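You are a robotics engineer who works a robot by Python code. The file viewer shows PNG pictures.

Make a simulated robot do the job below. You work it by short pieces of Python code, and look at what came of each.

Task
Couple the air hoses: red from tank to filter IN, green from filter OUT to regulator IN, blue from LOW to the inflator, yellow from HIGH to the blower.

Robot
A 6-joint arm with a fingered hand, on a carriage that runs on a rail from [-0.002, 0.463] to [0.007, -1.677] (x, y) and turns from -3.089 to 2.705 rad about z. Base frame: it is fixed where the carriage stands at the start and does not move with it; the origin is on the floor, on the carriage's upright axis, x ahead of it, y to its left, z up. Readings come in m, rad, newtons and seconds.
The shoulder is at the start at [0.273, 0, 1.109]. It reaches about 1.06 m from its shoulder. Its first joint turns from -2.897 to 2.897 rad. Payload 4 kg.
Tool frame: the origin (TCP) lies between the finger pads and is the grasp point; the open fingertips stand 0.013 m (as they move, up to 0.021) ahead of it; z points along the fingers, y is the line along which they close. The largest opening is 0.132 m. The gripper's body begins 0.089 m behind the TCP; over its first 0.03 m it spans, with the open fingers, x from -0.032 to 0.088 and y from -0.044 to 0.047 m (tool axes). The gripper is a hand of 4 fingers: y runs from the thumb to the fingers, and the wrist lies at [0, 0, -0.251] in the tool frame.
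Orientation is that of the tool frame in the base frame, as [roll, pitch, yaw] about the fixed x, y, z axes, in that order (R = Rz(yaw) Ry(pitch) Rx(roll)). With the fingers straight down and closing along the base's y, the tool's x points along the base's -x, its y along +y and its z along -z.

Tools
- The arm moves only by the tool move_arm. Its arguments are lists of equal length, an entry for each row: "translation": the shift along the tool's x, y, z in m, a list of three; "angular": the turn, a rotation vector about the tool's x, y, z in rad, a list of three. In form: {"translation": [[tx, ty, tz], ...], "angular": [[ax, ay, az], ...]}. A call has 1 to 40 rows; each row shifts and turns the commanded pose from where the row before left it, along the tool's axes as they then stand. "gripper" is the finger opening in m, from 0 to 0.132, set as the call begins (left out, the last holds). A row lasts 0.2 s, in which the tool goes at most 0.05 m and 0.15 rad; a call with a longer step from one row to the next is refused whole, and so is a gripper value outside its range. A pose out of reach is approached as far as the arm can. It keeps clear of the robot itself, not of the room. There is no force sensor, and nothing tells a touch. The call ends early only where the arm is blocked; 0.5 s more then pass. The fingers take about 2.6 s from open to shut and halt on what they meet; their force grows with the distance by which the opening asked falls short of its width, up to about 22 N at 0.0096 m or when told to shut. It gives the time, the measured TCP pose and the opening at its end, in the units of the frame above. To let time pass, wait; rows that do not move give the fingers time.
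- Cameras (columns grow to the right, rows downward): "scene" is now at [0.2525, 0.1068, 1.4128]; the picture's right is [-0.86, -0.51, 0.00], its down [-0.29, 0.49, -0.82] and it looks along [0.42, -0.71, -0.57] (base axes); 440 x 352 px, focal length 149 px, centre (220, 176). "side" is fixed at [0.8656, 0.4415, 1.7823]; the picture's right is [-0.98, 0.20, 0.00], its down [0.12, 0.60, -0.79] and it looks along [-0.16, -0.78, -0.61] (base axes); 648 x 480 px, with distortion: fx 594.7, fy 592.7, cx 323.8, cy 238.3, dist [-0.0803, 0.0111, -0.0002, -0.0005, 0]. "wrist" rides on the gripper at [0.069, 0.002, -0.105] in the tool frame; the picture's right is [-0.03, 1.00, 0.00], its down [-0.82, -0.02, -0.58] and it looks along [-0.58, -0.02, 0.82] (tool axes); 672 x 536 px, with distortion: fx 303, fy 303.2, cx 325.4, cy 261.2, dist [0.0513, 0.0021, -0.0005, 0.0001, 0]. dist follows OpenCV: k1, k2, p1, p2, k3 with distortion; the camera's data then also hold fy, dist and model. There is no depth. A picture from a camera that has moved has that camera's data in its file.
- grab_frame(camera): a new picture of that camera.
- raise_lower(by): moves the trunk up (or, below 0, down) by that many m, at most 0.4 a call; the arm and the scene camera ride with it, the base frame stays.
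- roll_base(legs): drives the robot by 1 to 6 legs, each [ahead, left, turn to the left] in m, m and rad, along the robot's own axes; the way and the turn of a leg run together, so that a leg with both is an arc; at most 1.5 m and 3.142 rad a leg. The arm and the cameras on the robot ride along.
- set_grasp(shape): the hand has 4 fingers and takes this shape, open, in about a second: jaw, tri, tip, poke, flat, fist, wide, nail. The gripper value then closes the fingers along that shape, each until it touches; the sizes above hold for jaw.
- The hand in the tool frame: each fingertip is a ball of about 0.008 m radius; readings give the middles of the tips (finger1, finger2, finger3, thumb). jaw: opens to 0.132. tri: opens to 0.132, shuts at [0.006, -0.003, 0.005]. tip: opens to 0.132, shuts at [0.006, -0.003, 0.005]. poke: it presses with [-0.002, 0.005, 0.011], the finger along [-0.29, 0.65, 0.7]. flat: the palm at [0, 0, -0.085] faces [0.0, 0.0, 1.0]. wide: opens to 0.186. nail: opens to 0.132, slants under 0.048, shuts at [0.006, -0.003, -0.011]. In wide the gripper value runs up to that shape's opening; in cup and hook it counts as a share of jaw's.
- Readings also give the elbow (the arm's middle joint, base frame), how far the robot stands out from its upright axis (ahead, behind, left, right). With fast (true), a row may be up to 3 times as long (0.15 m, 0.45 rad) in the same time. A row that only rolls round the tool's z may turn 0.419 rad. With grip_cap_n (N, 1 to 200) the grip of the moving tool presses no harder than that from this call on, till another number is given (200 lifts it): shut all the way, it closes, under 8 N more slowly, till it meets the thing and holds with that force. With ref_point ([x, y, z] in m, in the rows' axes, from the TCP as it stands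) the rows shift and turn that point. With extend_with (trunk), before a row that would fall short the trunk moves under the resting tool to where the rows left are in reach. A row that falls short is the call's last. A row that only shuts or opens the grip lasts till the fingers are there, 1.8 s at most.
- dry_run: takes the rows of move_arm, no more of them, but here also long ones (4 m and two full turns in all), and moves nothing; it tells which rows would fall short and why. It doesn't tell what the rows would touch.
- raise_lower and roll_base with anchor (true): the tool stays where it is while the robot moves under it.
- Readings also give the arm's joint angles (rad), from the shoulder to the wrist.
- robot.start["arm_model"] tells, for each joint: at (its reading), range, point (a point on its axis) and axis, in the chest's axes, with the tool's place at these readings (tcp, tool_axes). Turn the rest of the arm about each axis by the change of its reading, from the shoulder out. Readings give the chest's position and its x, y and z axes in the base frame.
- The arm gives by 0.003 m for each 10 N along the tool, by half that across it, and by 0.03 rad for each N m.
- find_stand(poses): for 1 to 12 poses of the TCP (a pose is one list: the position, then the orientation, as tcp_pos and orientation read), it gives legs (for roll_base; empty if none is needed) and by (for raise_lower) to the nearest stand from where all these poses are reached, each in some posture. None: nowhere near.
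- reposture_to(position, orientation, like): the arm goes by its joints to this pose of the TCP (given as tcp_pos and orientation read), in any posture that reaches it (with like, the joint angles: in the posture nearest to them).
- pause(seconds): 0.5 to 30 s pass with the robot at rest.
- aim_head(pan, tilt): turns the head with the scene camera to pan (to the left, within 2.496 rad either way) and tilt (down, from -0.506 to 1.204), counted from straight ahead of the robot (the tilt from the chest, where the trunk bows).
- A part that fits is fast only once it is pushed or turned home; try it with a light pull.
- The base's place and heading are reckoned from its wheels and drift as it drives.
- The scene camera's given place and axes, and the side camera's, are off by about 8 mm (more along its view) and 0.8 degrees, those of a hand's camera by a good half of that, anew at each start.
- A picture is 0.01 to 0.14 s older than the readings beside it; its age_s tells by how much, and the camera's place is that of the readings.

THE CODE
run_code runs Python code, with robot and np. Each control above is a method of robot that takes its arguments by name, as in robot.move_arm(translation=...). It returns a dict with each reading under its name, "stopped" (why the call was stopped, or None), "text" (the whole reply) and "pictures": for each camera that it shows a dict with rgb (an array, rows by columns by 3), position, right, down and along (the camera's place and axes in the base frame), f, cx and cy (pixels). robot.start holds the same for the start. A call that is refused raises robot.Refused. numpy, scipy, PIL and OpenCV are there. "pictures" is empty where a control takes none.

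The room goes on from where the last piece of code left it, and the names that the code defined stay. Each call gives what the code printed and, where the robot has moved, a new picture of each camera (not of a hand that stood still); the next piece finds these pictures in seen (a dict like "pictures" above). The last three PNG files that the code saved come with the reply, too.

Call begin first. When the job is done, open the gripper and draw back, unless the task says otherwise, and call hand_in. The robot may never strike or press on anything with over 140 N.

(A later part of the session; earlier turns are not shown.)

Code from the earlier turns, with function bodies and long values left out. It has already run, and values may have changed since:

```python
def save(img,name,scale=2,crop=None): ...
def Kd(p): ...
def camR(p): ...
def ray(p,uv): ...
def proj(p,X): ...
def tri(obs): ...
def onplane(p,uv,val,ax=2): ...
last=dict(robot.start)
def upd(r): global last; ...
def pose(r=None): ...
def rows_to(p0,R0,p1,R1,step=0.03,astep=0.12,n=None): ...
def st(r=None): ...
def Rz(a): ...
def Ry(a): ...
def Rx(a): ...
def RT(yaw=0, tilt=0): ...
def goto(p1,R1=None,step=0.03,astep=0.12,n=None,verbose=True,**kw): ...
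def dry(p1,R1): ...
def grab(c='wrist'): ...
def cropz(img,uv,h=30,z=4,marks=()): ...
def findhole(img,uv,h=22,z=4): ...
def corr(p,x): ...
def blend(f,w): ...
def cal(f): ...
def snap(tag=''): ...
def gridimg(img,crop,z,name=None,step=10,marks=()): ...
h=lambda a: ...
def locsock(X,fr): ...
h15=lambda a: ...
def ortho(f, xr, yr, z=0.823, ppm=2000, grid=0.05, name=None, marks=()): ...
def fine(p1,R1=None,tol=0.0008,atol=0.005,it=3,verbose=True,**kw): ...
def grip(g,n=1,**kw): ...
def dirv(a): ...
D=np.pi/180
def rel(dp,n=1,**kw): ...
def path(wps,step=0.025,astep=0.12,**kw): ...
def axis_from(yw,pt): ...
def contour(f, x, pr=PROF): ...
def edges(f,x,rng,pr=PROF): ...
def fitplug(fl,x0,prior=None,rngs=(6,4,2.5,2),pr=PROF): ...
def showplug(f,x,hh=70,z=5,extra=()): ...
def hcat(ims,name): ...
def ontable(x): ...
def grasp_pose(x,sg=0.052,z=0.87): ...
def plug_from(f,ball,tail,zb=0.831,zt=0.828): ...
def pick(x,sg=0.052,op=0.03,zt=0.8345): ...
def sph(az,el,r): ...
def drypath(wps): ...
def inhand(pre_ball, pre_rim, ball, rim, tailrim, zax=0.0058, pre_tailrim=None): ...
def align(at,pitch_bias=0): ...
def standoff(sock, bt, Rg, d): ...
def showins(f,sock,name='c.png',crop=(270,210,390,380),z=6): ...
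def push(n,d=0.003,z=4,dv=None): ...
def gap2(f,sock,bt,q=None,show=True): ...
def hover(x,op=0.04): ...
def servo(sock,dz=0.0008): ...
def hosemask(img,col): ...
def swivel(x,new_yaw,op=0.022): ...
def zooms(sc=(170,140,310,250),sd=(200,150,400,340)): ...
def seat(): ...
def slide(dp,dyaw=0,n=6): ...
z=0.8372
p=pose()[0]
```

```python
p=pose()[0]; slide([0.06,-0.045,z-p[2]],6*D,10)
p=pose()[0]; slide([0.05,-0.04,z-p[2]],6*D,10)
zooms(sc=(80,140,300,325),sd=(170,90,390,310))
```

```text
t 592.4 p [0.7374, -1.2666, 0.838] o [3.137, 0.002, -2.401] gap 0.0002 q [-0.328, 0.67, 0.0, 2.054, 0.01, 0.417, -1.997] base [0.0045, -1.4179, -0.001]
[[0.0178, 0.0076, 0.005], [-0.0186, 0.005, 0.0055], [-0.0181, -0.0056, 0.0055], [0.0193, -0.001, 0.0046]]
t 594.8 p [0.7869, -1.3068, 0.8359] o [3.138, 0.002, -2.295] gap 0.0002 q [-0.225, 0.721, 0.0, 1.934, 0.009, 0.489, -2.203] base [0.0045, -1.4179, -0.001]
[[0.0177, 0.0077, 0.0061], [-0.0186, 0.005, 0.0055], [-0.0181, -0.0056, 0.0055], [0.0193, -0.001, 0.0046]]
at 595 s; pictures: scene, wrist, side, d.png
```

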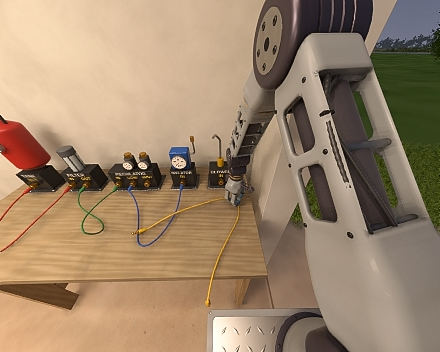

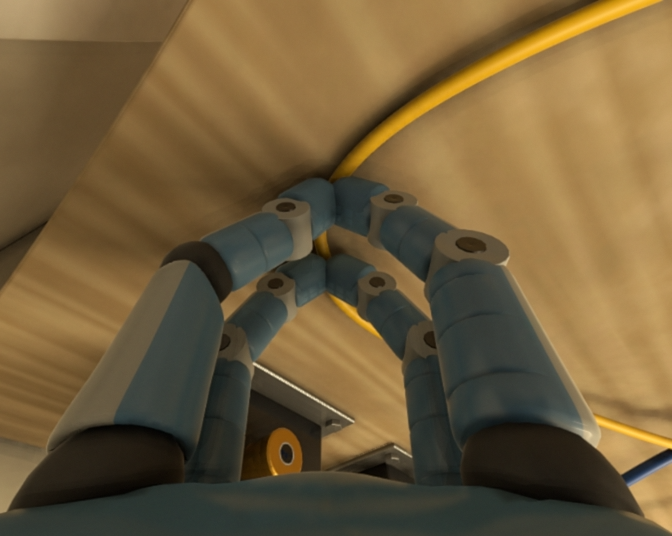

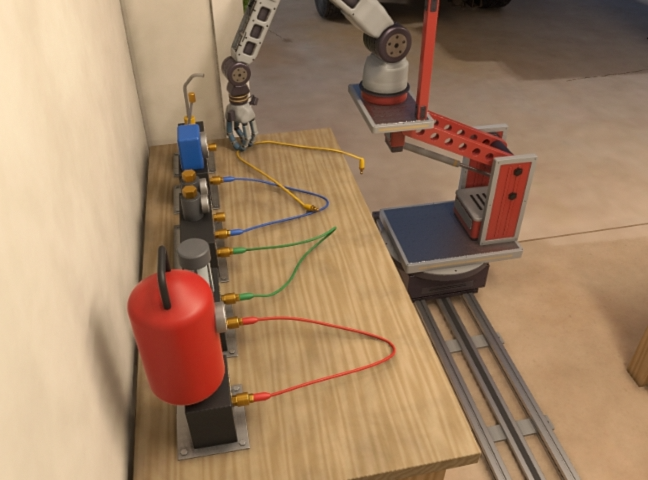

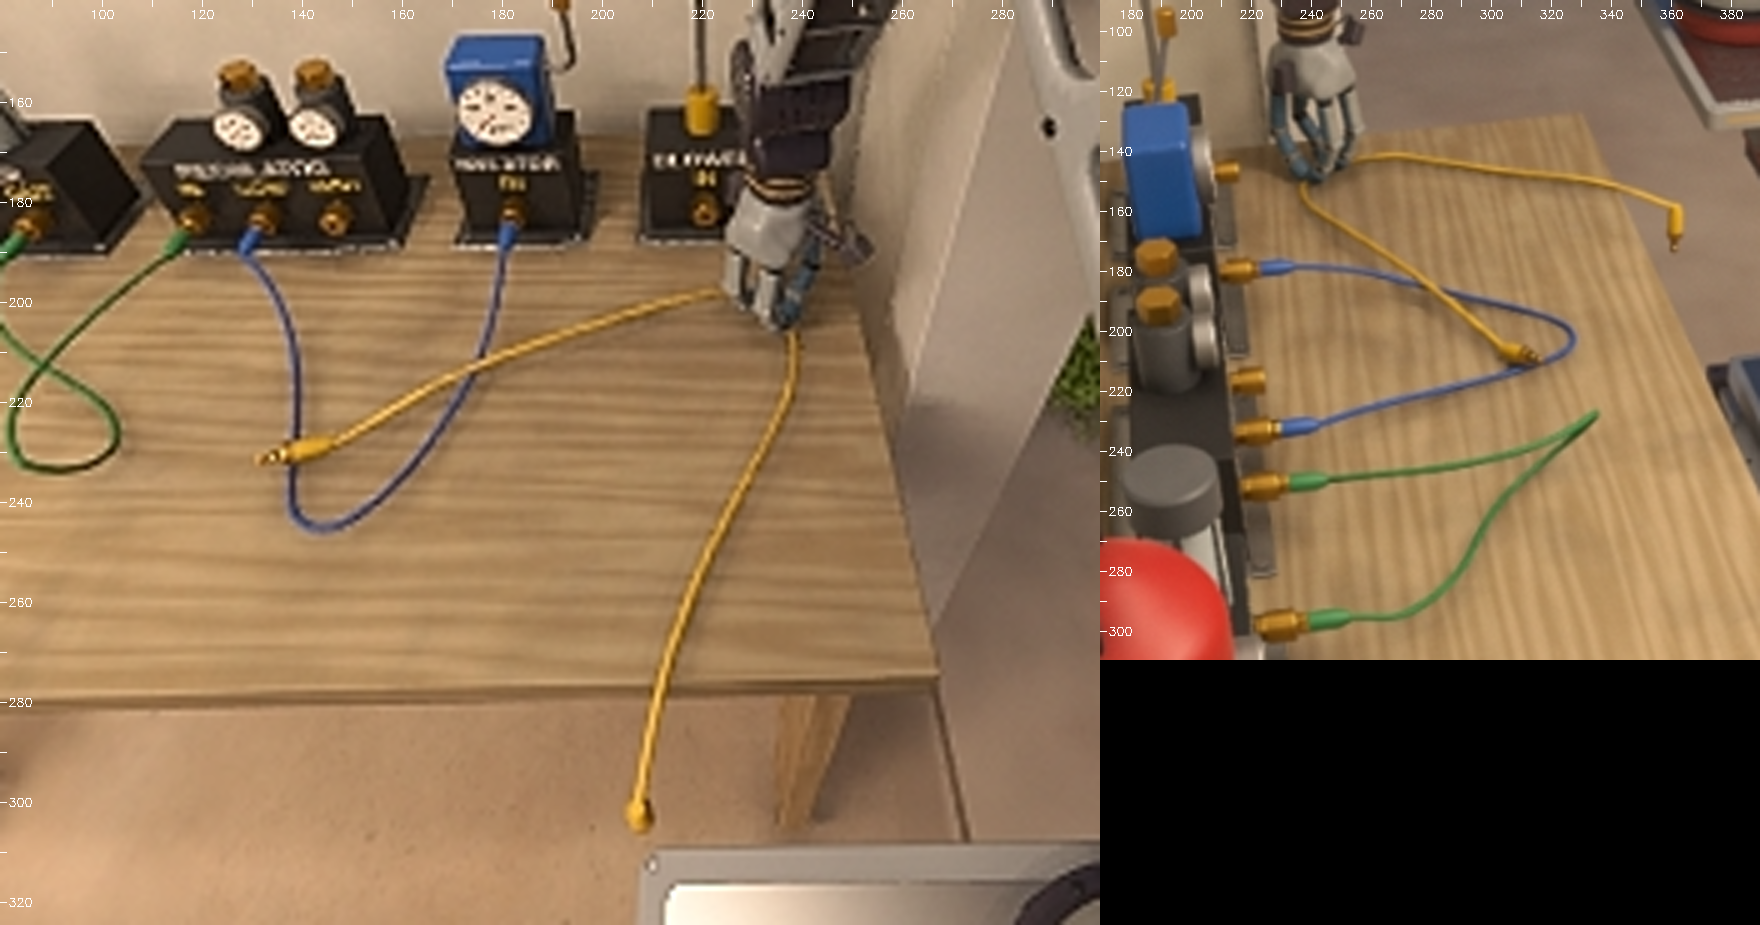

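```python
p=pose()[0]; slide([0.024,-0.02,z-p[2]],0,6)
a=snap()
rel([0,0,0.012],4); st(); print(last['fingertips']); b=snap()
hcat([gridimg(f['rgb'],(240,100,480,380),3,step=20) for f in (a,b)],'c.png')
zooms(sc=(80,140,300,325),sd=(170,90,390,310))
```

```text
t 597.0 p [0.8111, -1.3275, 0.8382] o [3.139, 0.001, -2.295] gap 0.0002 q [-0.18, 0.747, 0.0, 1.868, 0.005, 0.529, -2.243] base [0.0045, -1.4179, -0.001]
[[0.0177, 0.0077, 0.0061], [-0.0186, 0.005, 0.0055], [-0.0181, -0.0056, 0.0055], [0.0193, -0.001, 0.0046]]
t 598.2 p [0.8106, -1.3275, 0.8486] o [3.139, 0.001, -2.295] gap 0.0002 q [-0.178, 0.724, 0.0, 1.869, 0.003, 0.548, -2.243] base [0.0045, -1.4179, -0.001]
[[0.0177, 0.0077, 0.0061], [-0.0186, 0.005, 0.0055], [-0.0181, -0.0056, 0.0055], [0.0193, -0.001, 0.0046]]
at 598 s; pictures: scene, wrist, side, c.png, d.png
```

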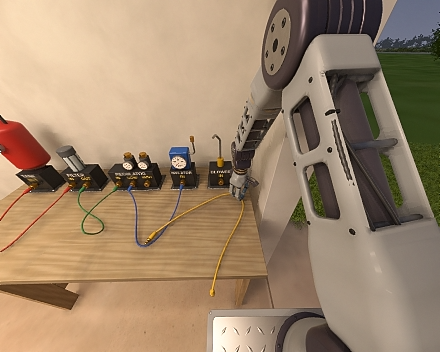

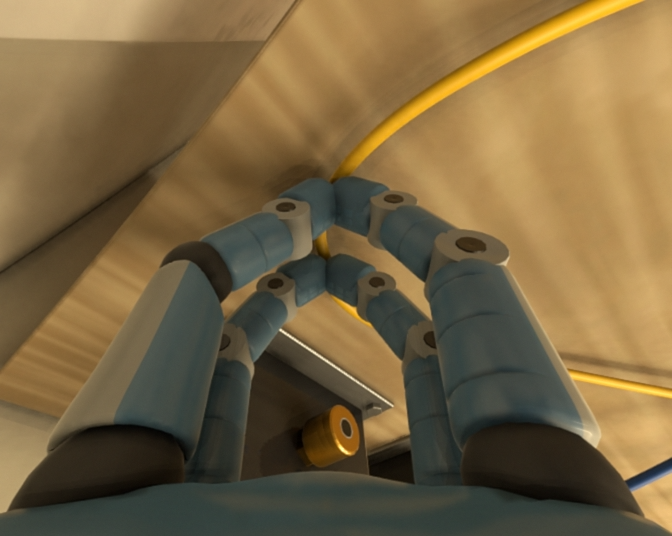

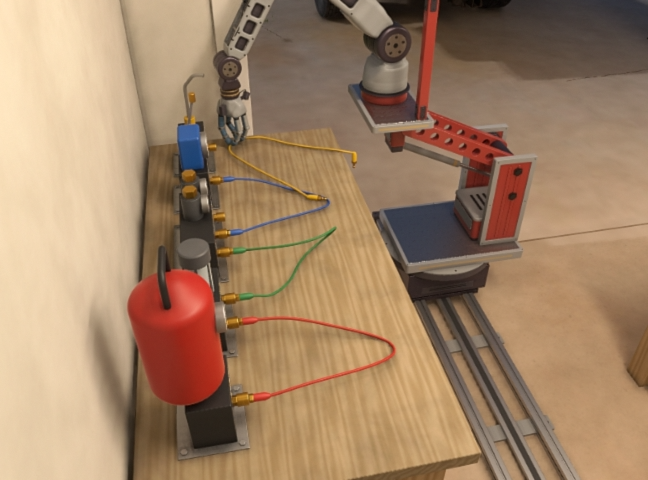

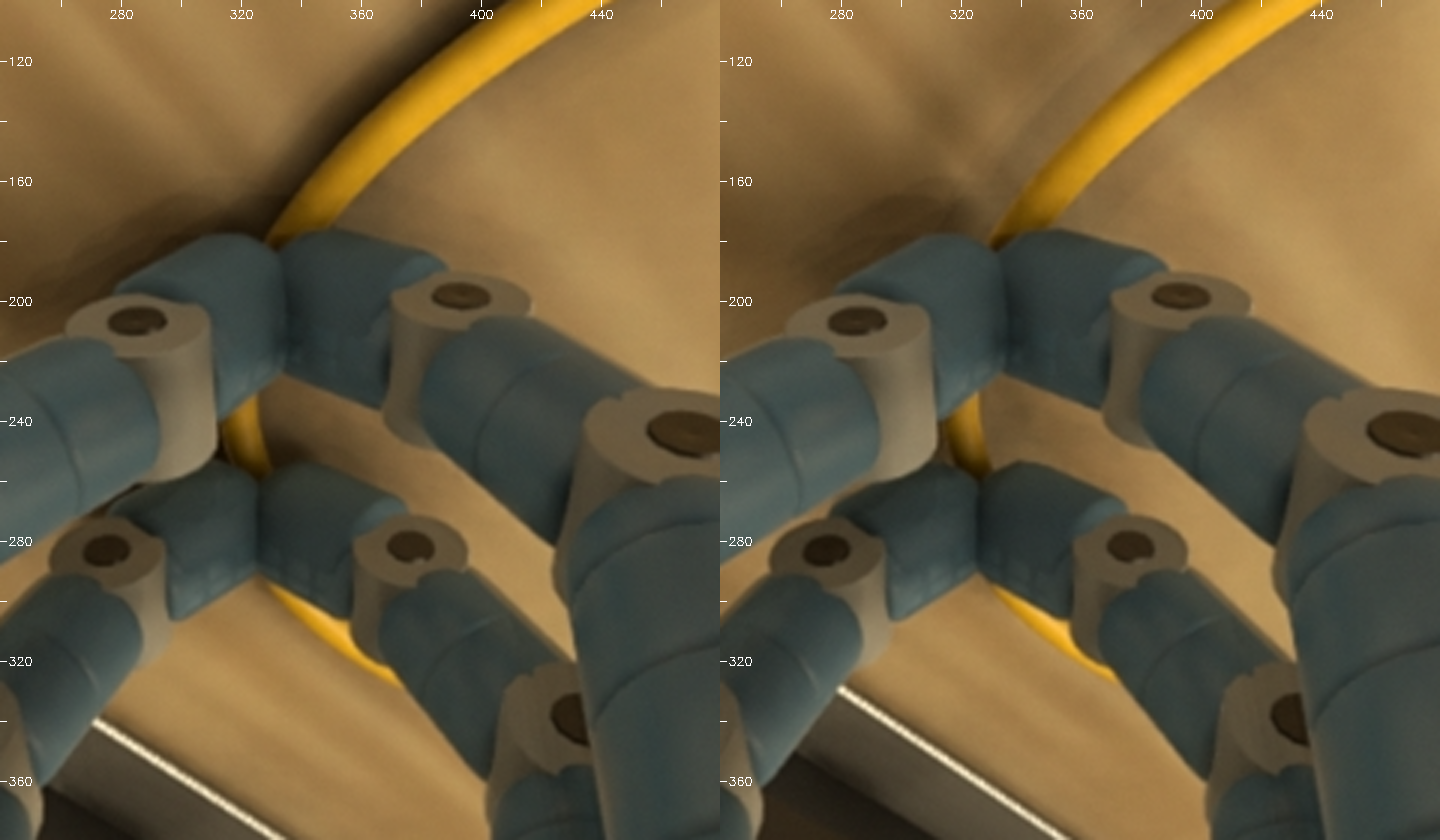

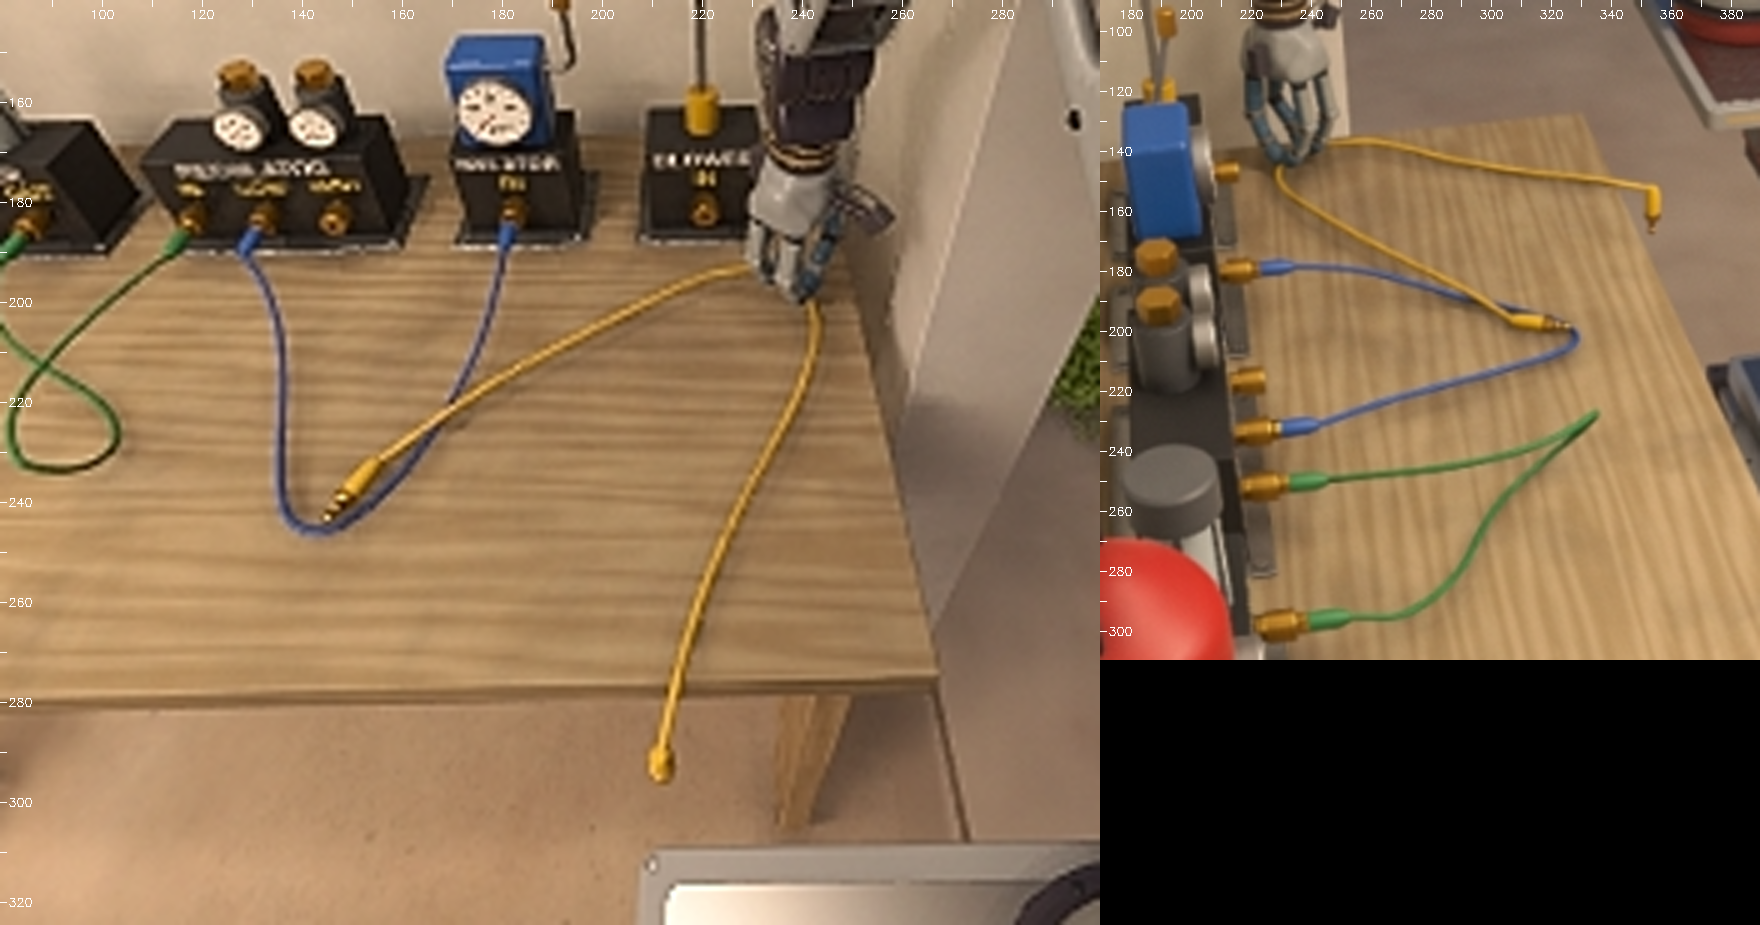

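```python
print(last['trunk travel left (down, up)'])
R0=pose()[1]
ims=[gridimg(snap()['rgb'],(270,140,400,340),3,step=20)]
path([([0.785,-1.305,0.93],R0)],step=0.012); ims.append(gridimg(snap()['rgb'],(270,140,400,340),3,step=20)); print(last['fingertips'])
path([([0.77,-1.28,1.02],R0)],step=0.012); ims.append(gridimg(snap()['rgb'],(270,140,400,340),3,step=20)); print(last['fingertips'])
hcat(ims,'c.png')
zooms(sc=(80,100,300,305),sd=(170,40,390,280))
```

```text
[-0.425, 0.204]
err [0.0003 0.0008 0.0004] [0. 0. 0.]
t 600.3 p [0.7853, -1.3042, 0.9304] o [3.139, 0.001, -2.295] gap 0.0002 q [-0.23, 0.543, 0.0, 1.923, 0.002, 0.674, -2.189] base [0.0045, -1.4179, -0.001]
[[0.0175, 0.0066, 0.0058], [-0.0186, 0.005, 0.0055], [-0.0181, -0.0056, 0.0055], [0.0193, -0.001, 0.0046]]
err [-0.0008  0.0003  0.0009] [-0.0014 -0.003  -0.    ]
t 602.4 p [0.7692, -1.2797, 1.0209] o [-3.141, 0.002, -2.295] gap 0.0002 q [-0.286, 0.389, 0.0, 1.887, 0.002, 0.866, -2.133] base [0.0045, -1.4179, -0.001]
[[0.0185, 0.0084, 0.0058], [-0.0186, 0.005, 0.0055], [-0.0181, -0.0056, 0.0055], [0.0187, 0.0001, 0.0045]]
at 603 s; pictures: scene, wrist, side, c.png, d.png
```

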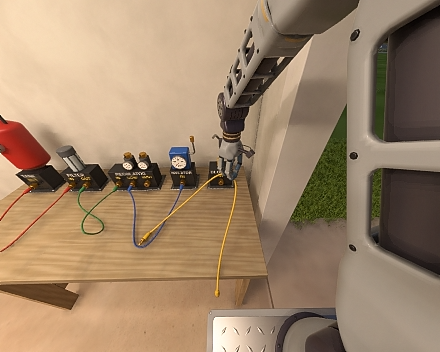

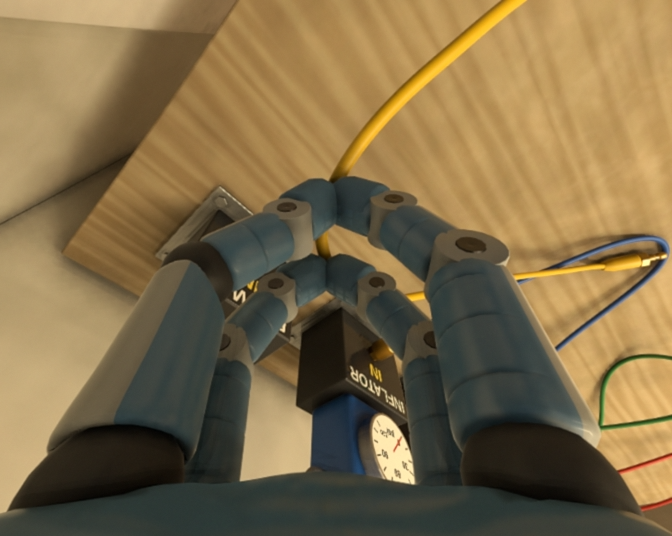

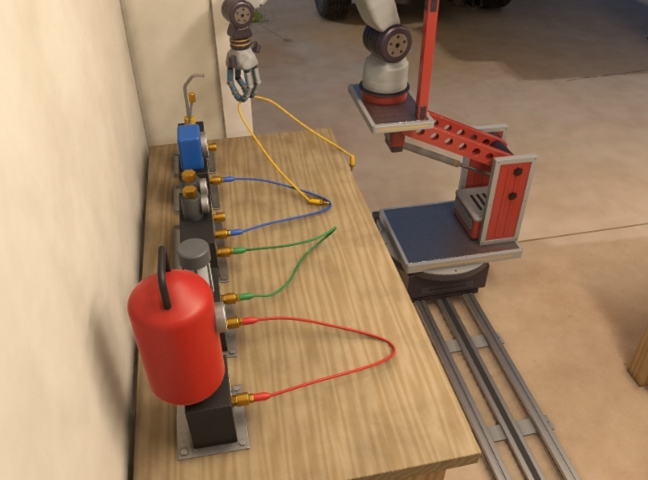

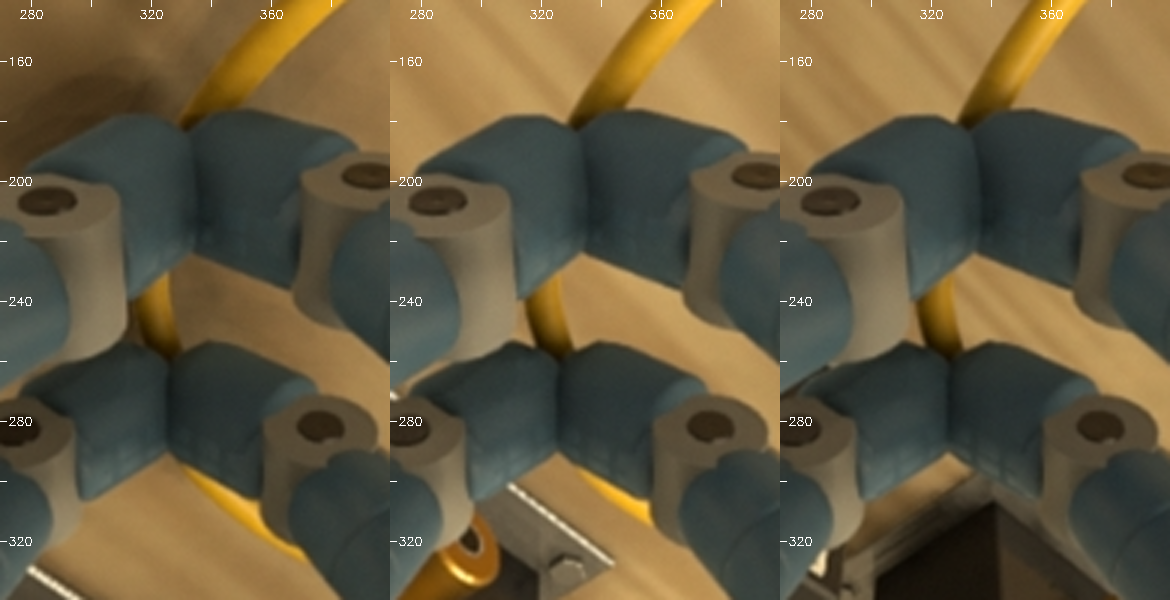

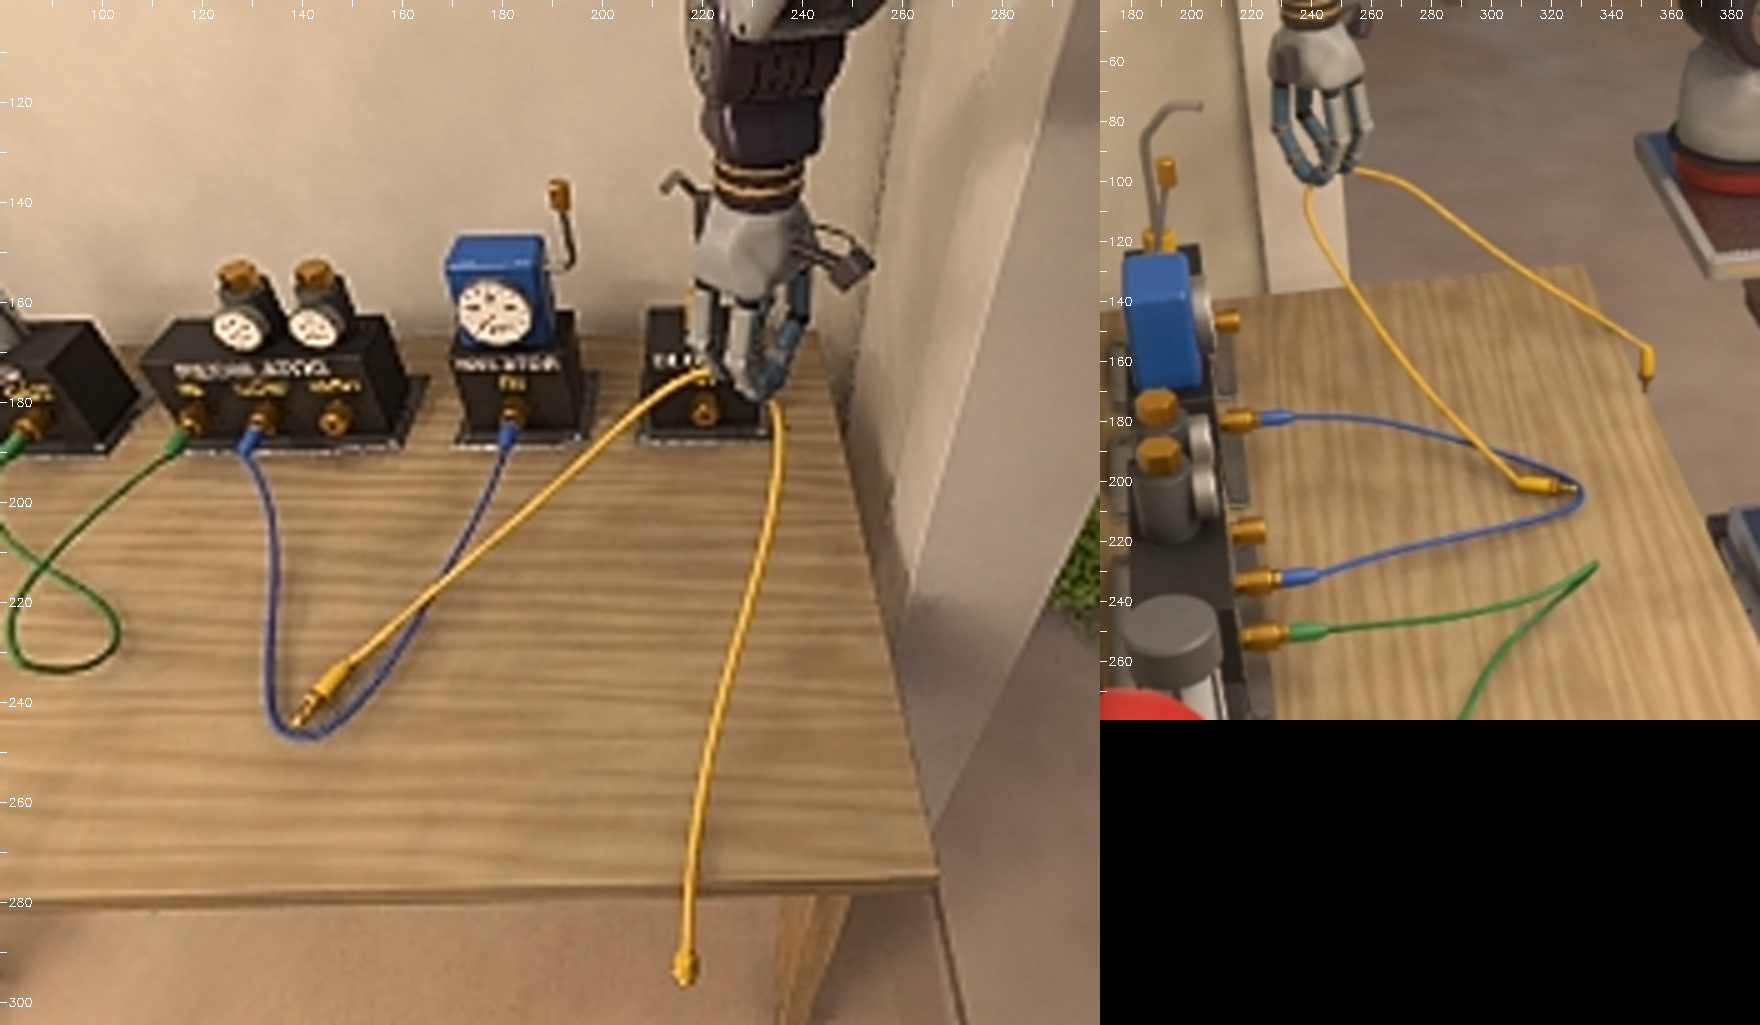

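```python
drypath([([0.76,-1.26,1.12],R0),([0.75,-1.24,1.20],R0),([0.70,-1.18,1.31],R0),([0.66,-1.15,1.38],R0)])
ims=[]
path([([0.76,-1.26,1.12],R0)],step=0.012); ims.append(gridimg(snap()['rgb'],(270,140,400,340),3,step=20)); print(last['fingertips'])
path([([0.75,-1.24,1.20],R0)],step=0.01); ims.append(gridimg(snap()['rgb'],(270,140,400,340),3,step=20)); print(last['fingertips'])
hcat(ims,'c.png')
zooms(sc=(80,100,300,305),sd=(170,0,390,260))
```

```text
10 every row is in reach
fingertips at the last pose, as now bent (base frame): [[0.643, -1.158, 1.374], [0.669, -1.133, 1.375], [0.676, -1.14, 1.374], [0.648, -1.164, 1.376]]
err [ 0.0019 -0.0014  0.0008] [-0.0029 -0.0017 -0.001 ]
t 605.4 p [0.7619, -1.2614, 1.1208] o [-3.141, 0.0, -2.296] gap 0.0002 q [-0.325, 0.278, 0.0, 1.761, 0.002, 1.103, -2.094] base [0.0045, -1.4179, -0.001]
[[0.0182, 0.0071, 0.0042], [-0.0186, 0.005, 0.0055], [-0.0181, -0.0056, 0.0055], [0.0183, 0.0006, 0.0042]]
err [ 0.0002  0.0013 -0.0014] [-0.0029 -0.0017 -0.001 ]
t 607.7 p [0.7502, -1.2387, 1.1986] o [-3.141, 0.0, -2.296] gap 0.0002 q [-0.374, 0.223, 0.0, 1.623, 0.002, 1.295, -2.046] base [0.0045, -1.4179, -0.001]
[[0.0182, 0.0071, 0.0042], [-0.0186, 0.005, 0.0055], [-0.0181, -0.0056, 0.0055], [0.0183, 0.0006, 0.0042]]
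at 608 s; pictures: scene, wrist, side, c.png, d.png
```

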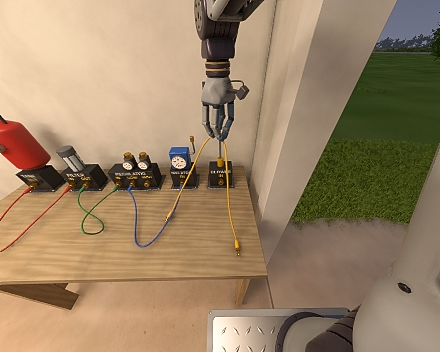

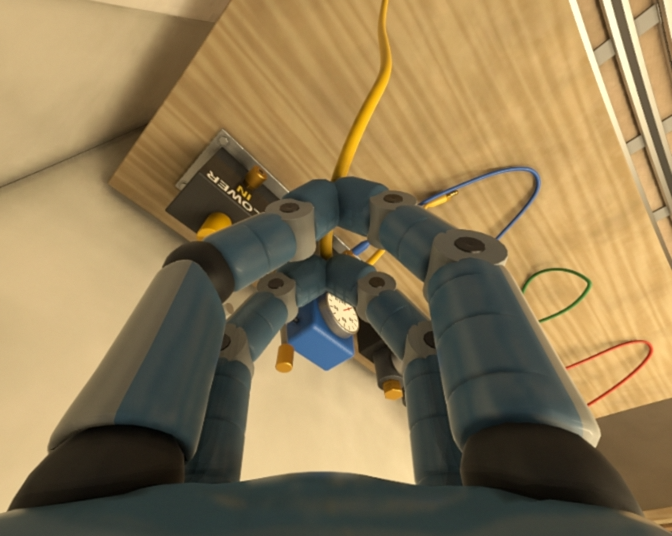

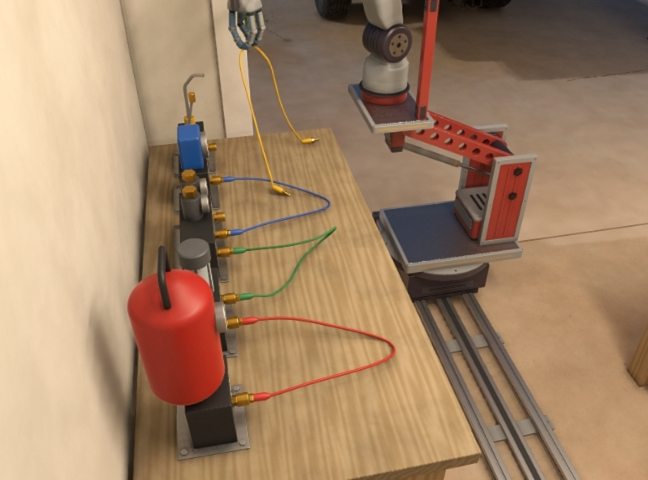

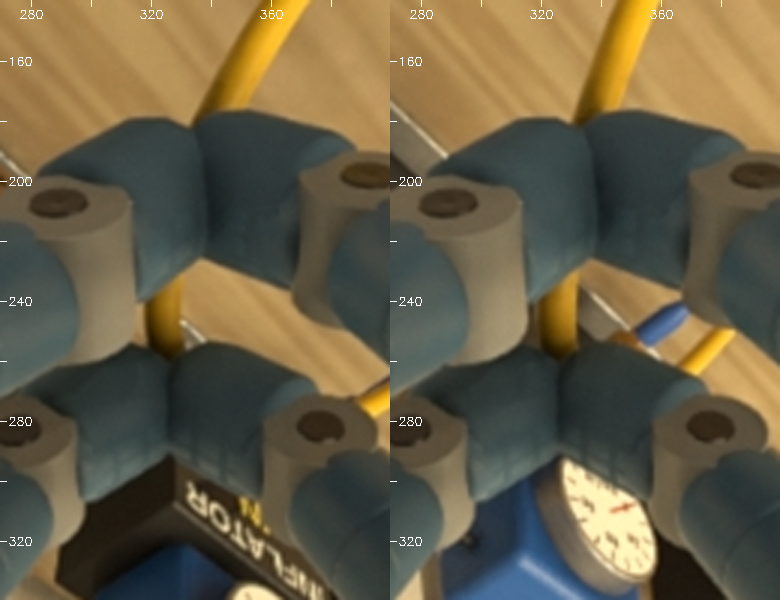

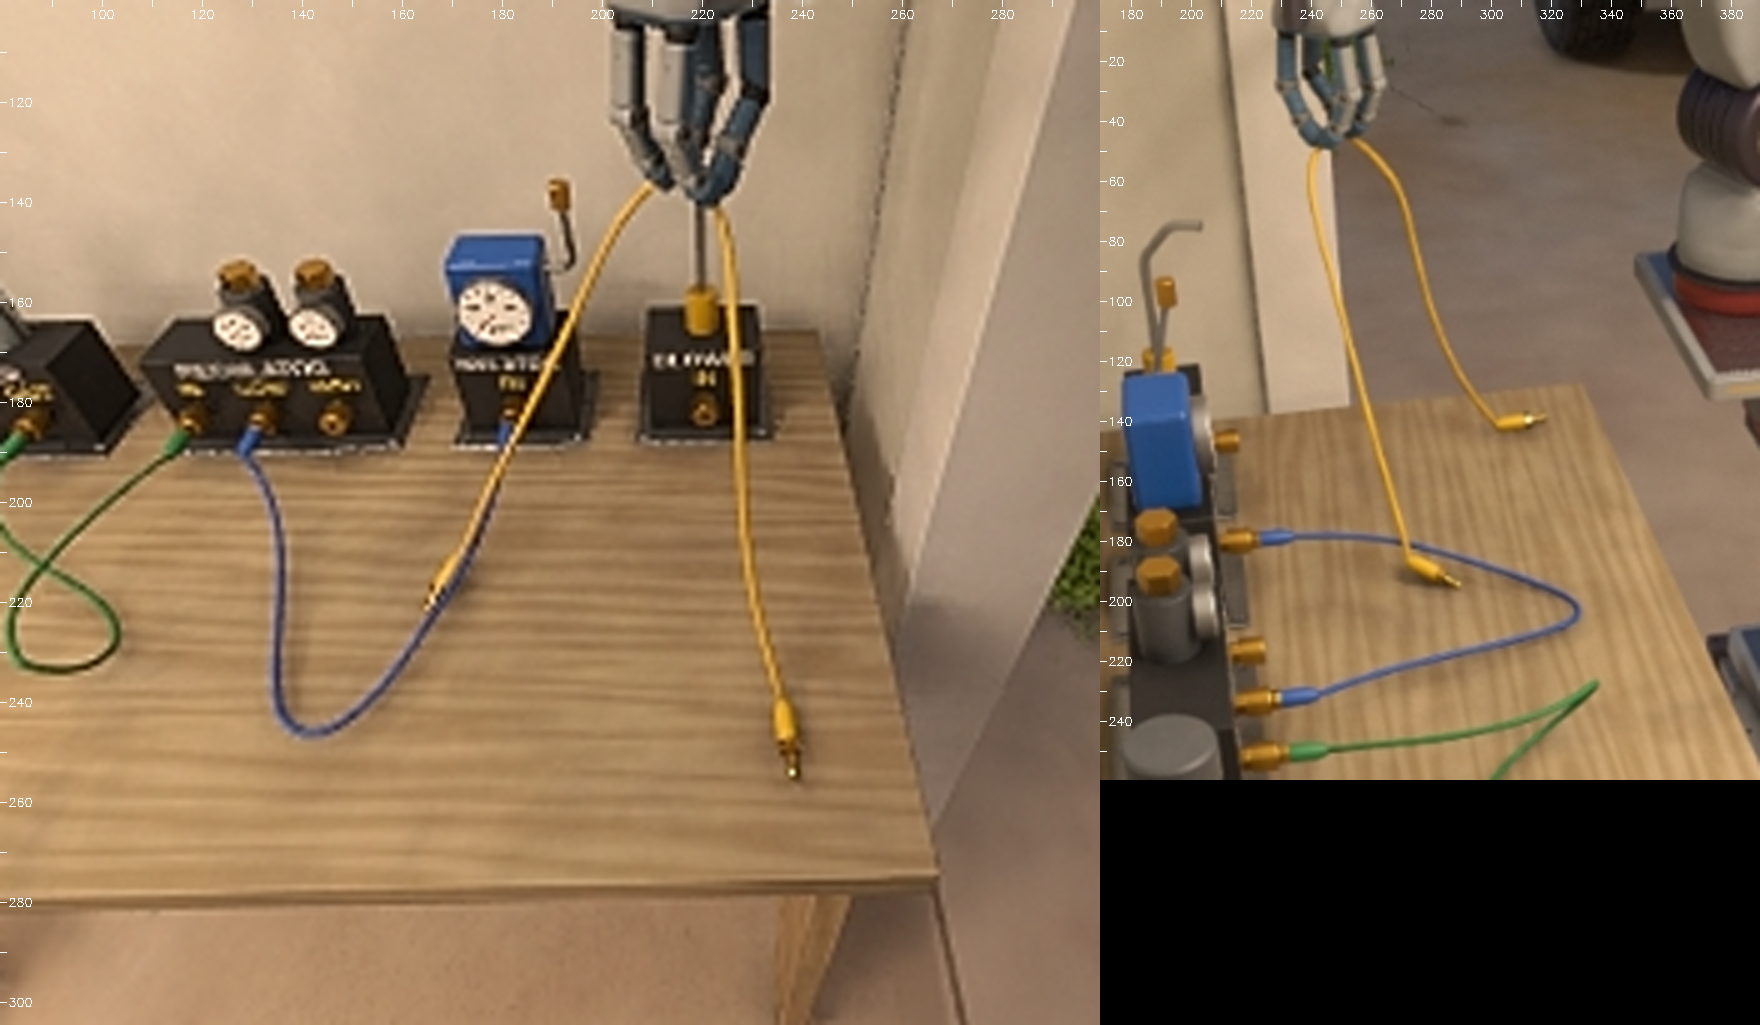

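```python
ims=[]
path([([0.69,-1.17,1.27],R0),([0.67,-1.15,1.36],R0)],step=0.01); ims.append(gridimg(snap()['rgb'],(270,140,400,340),3,step=20)); print(last['fingertips'])
hcat(ims,'c.png')
zooms(sc=(110,60,300,285),sd=(170,0,390,260))
```

```text
err [-0.0001 -0.0005 -0.0003] [ 0.006   0.0067 -0.001 ]
t 614.9 p [0.6699, -1.1505, 1.3597] o [3.13, 0.001, -2.296] gap 0.0002 q [-0.604, 0.166, 0.0, 1.269, 0.012, 1.709, -1.813] base [0.0045, -1.4179, -0.001]
[[0.0182, 0.0071, 0.0042], [-0.0186, 0.005, 0.0055], [-0.0181, -0.0056, 0.0055], [0.0183, 0.0006, 0.0042]]
at 615 s; pictures: scene, wrist, side, c.png, d.png
```

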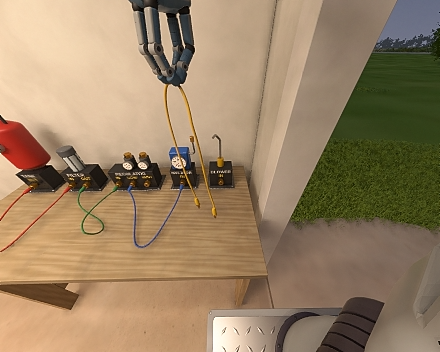

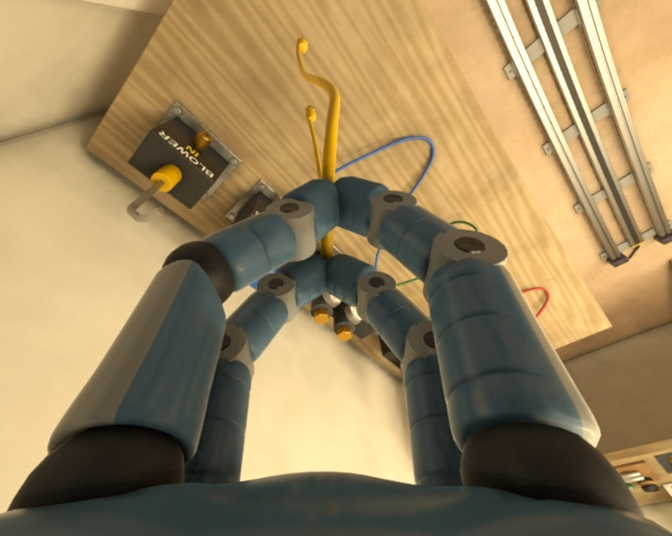

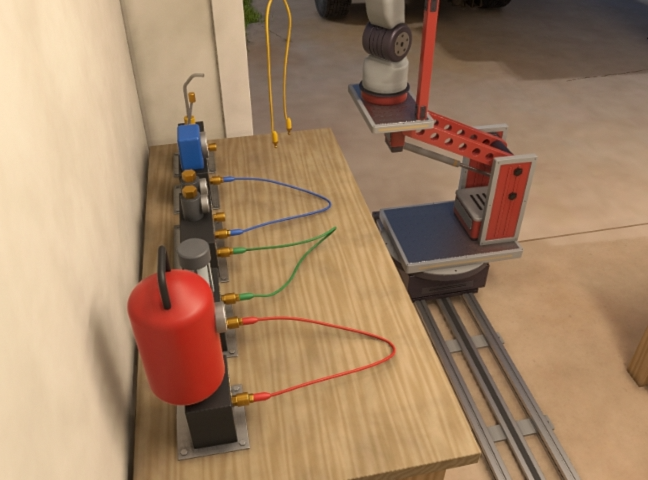

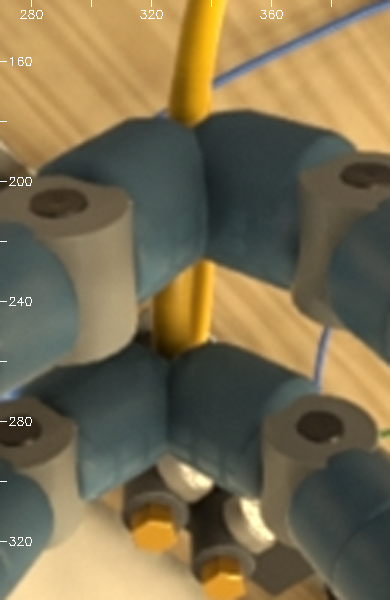

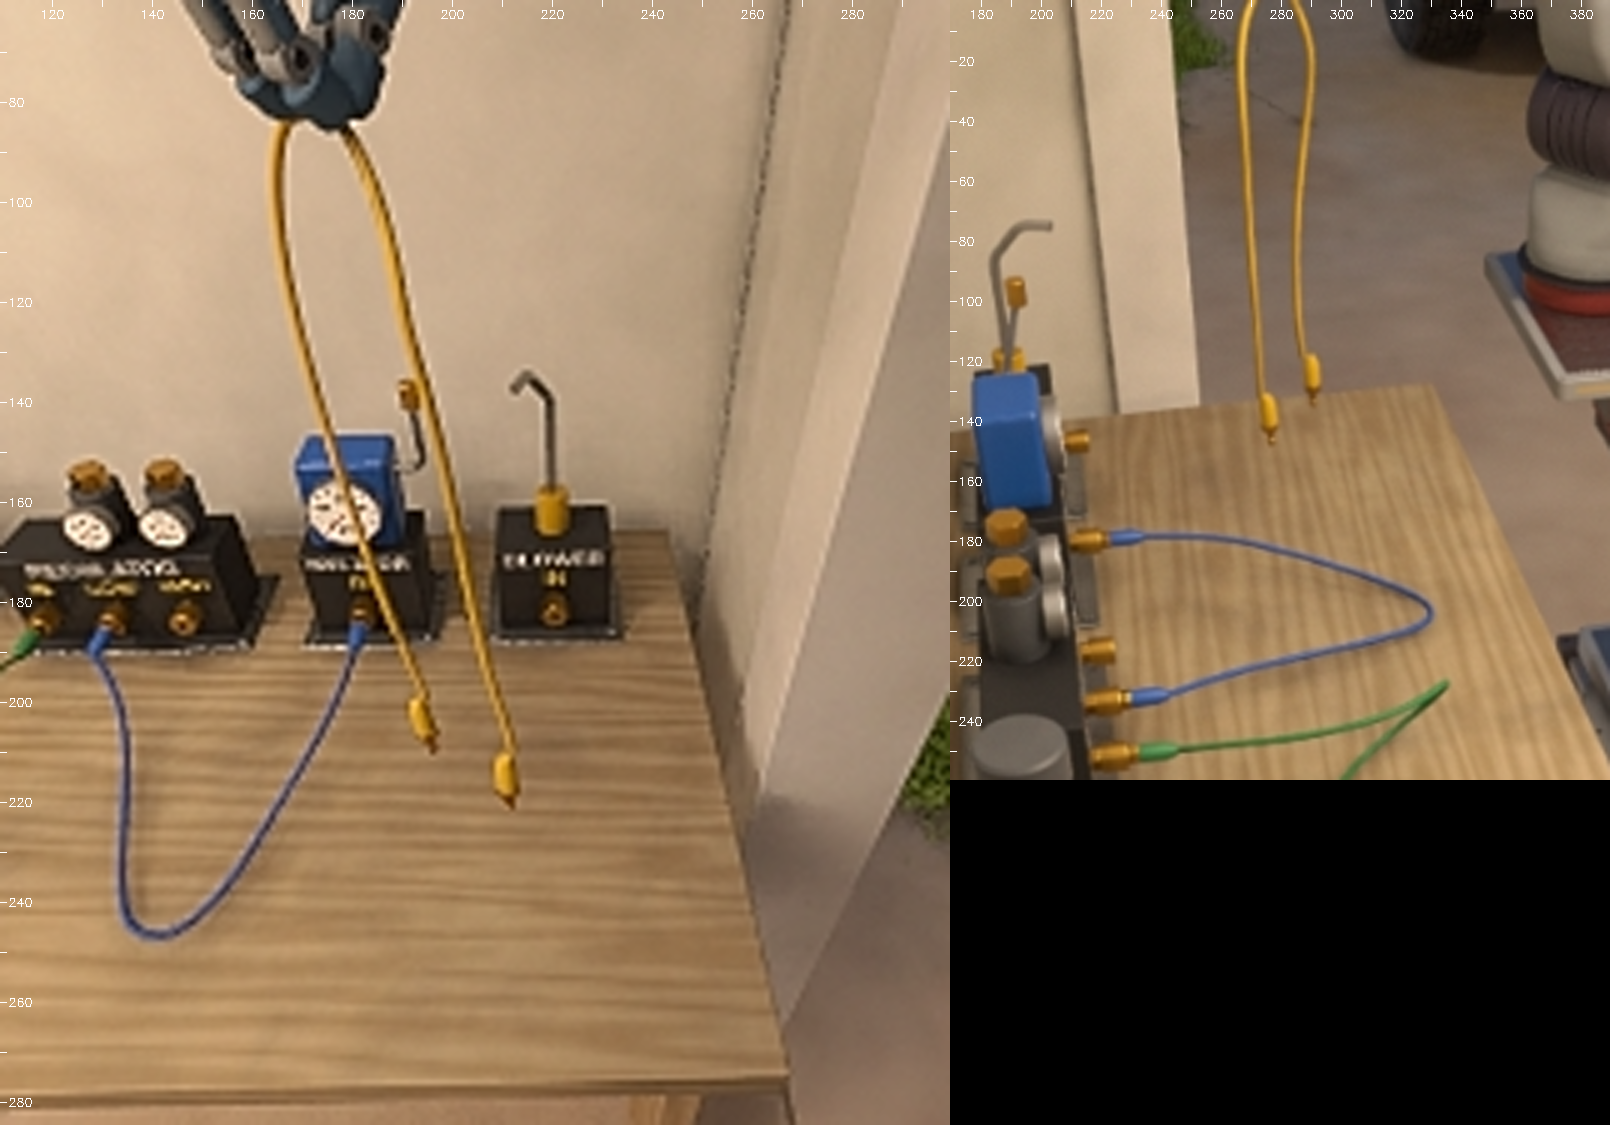

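```python
R1=RT(28*D,0); tip0=np.array([0.76,-1.255]); u=np.array([-0.47,0.883])
wps=[([0.76,-1.255,1.345],R1)]
arc=[(0.02,1.30),(0.07,1.26),(0.13,1.225),(0.21,1.195),(0.28,1.155),(0.34,1.105),(0.39,1.05),(0.43,0.99),(0.462,0.93),(0.482,0.88),(0.49,0.855)]
w2=[([*(tip0+d*u),zz],R1) for d,zz in arc]
drypath(wps+w2)
path(wps,step=0.008,astep=0.03); upd(robot.pause(seconds=1.5))
path(w2[:5],step=0.012); print(last['fingertips'])
zooms(sc=(90,60,280,285),sd=(170,40,390,300))
```

```text
23 every row is in reach
fingertips at the last pose, as now bent (base frame): [[0.51, -0.826, 0.851], [0.542, -0.811, 0.851], [0.547, -0.82, 0.85], [0.513, -0.831, 0.852]]
err [-0.0002 -0.0009  0.0015] [-0.0009 -0.0016  0.0079]
t 621.2 p [0.7598, -1.2559, 1.3465] o [-3.14, 0.001, -2.645] gap 0.0002 q [-0.339, 0.244, 0.0, 1.201, -0.002, 1.696, -1.731] base [0.0045, -1.4179, -0.001]
err [ 0.0022  0.0013 -0.0006] [-0.0041  0.0001 -0.0001]
t 629.6 p [0.6306, -1.0065, 1.1544] o [-3.138, -0.002, -2.653] gap 0.0002 q [-0.873, 0.337, 0.0, 1.581, -0.003, 1.225, -1.187] base [0.0045, -1.4179, -0.001]
[[0.0182, 0.0071, 0.0042], [-0.0178, 0.0055, 0.0066], [-0.0184, -0.0044, 0.0063], [0.0185, 0.0011, 0.0042]]
at 630 s; pictures: scene, wrist, side, d.png
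```

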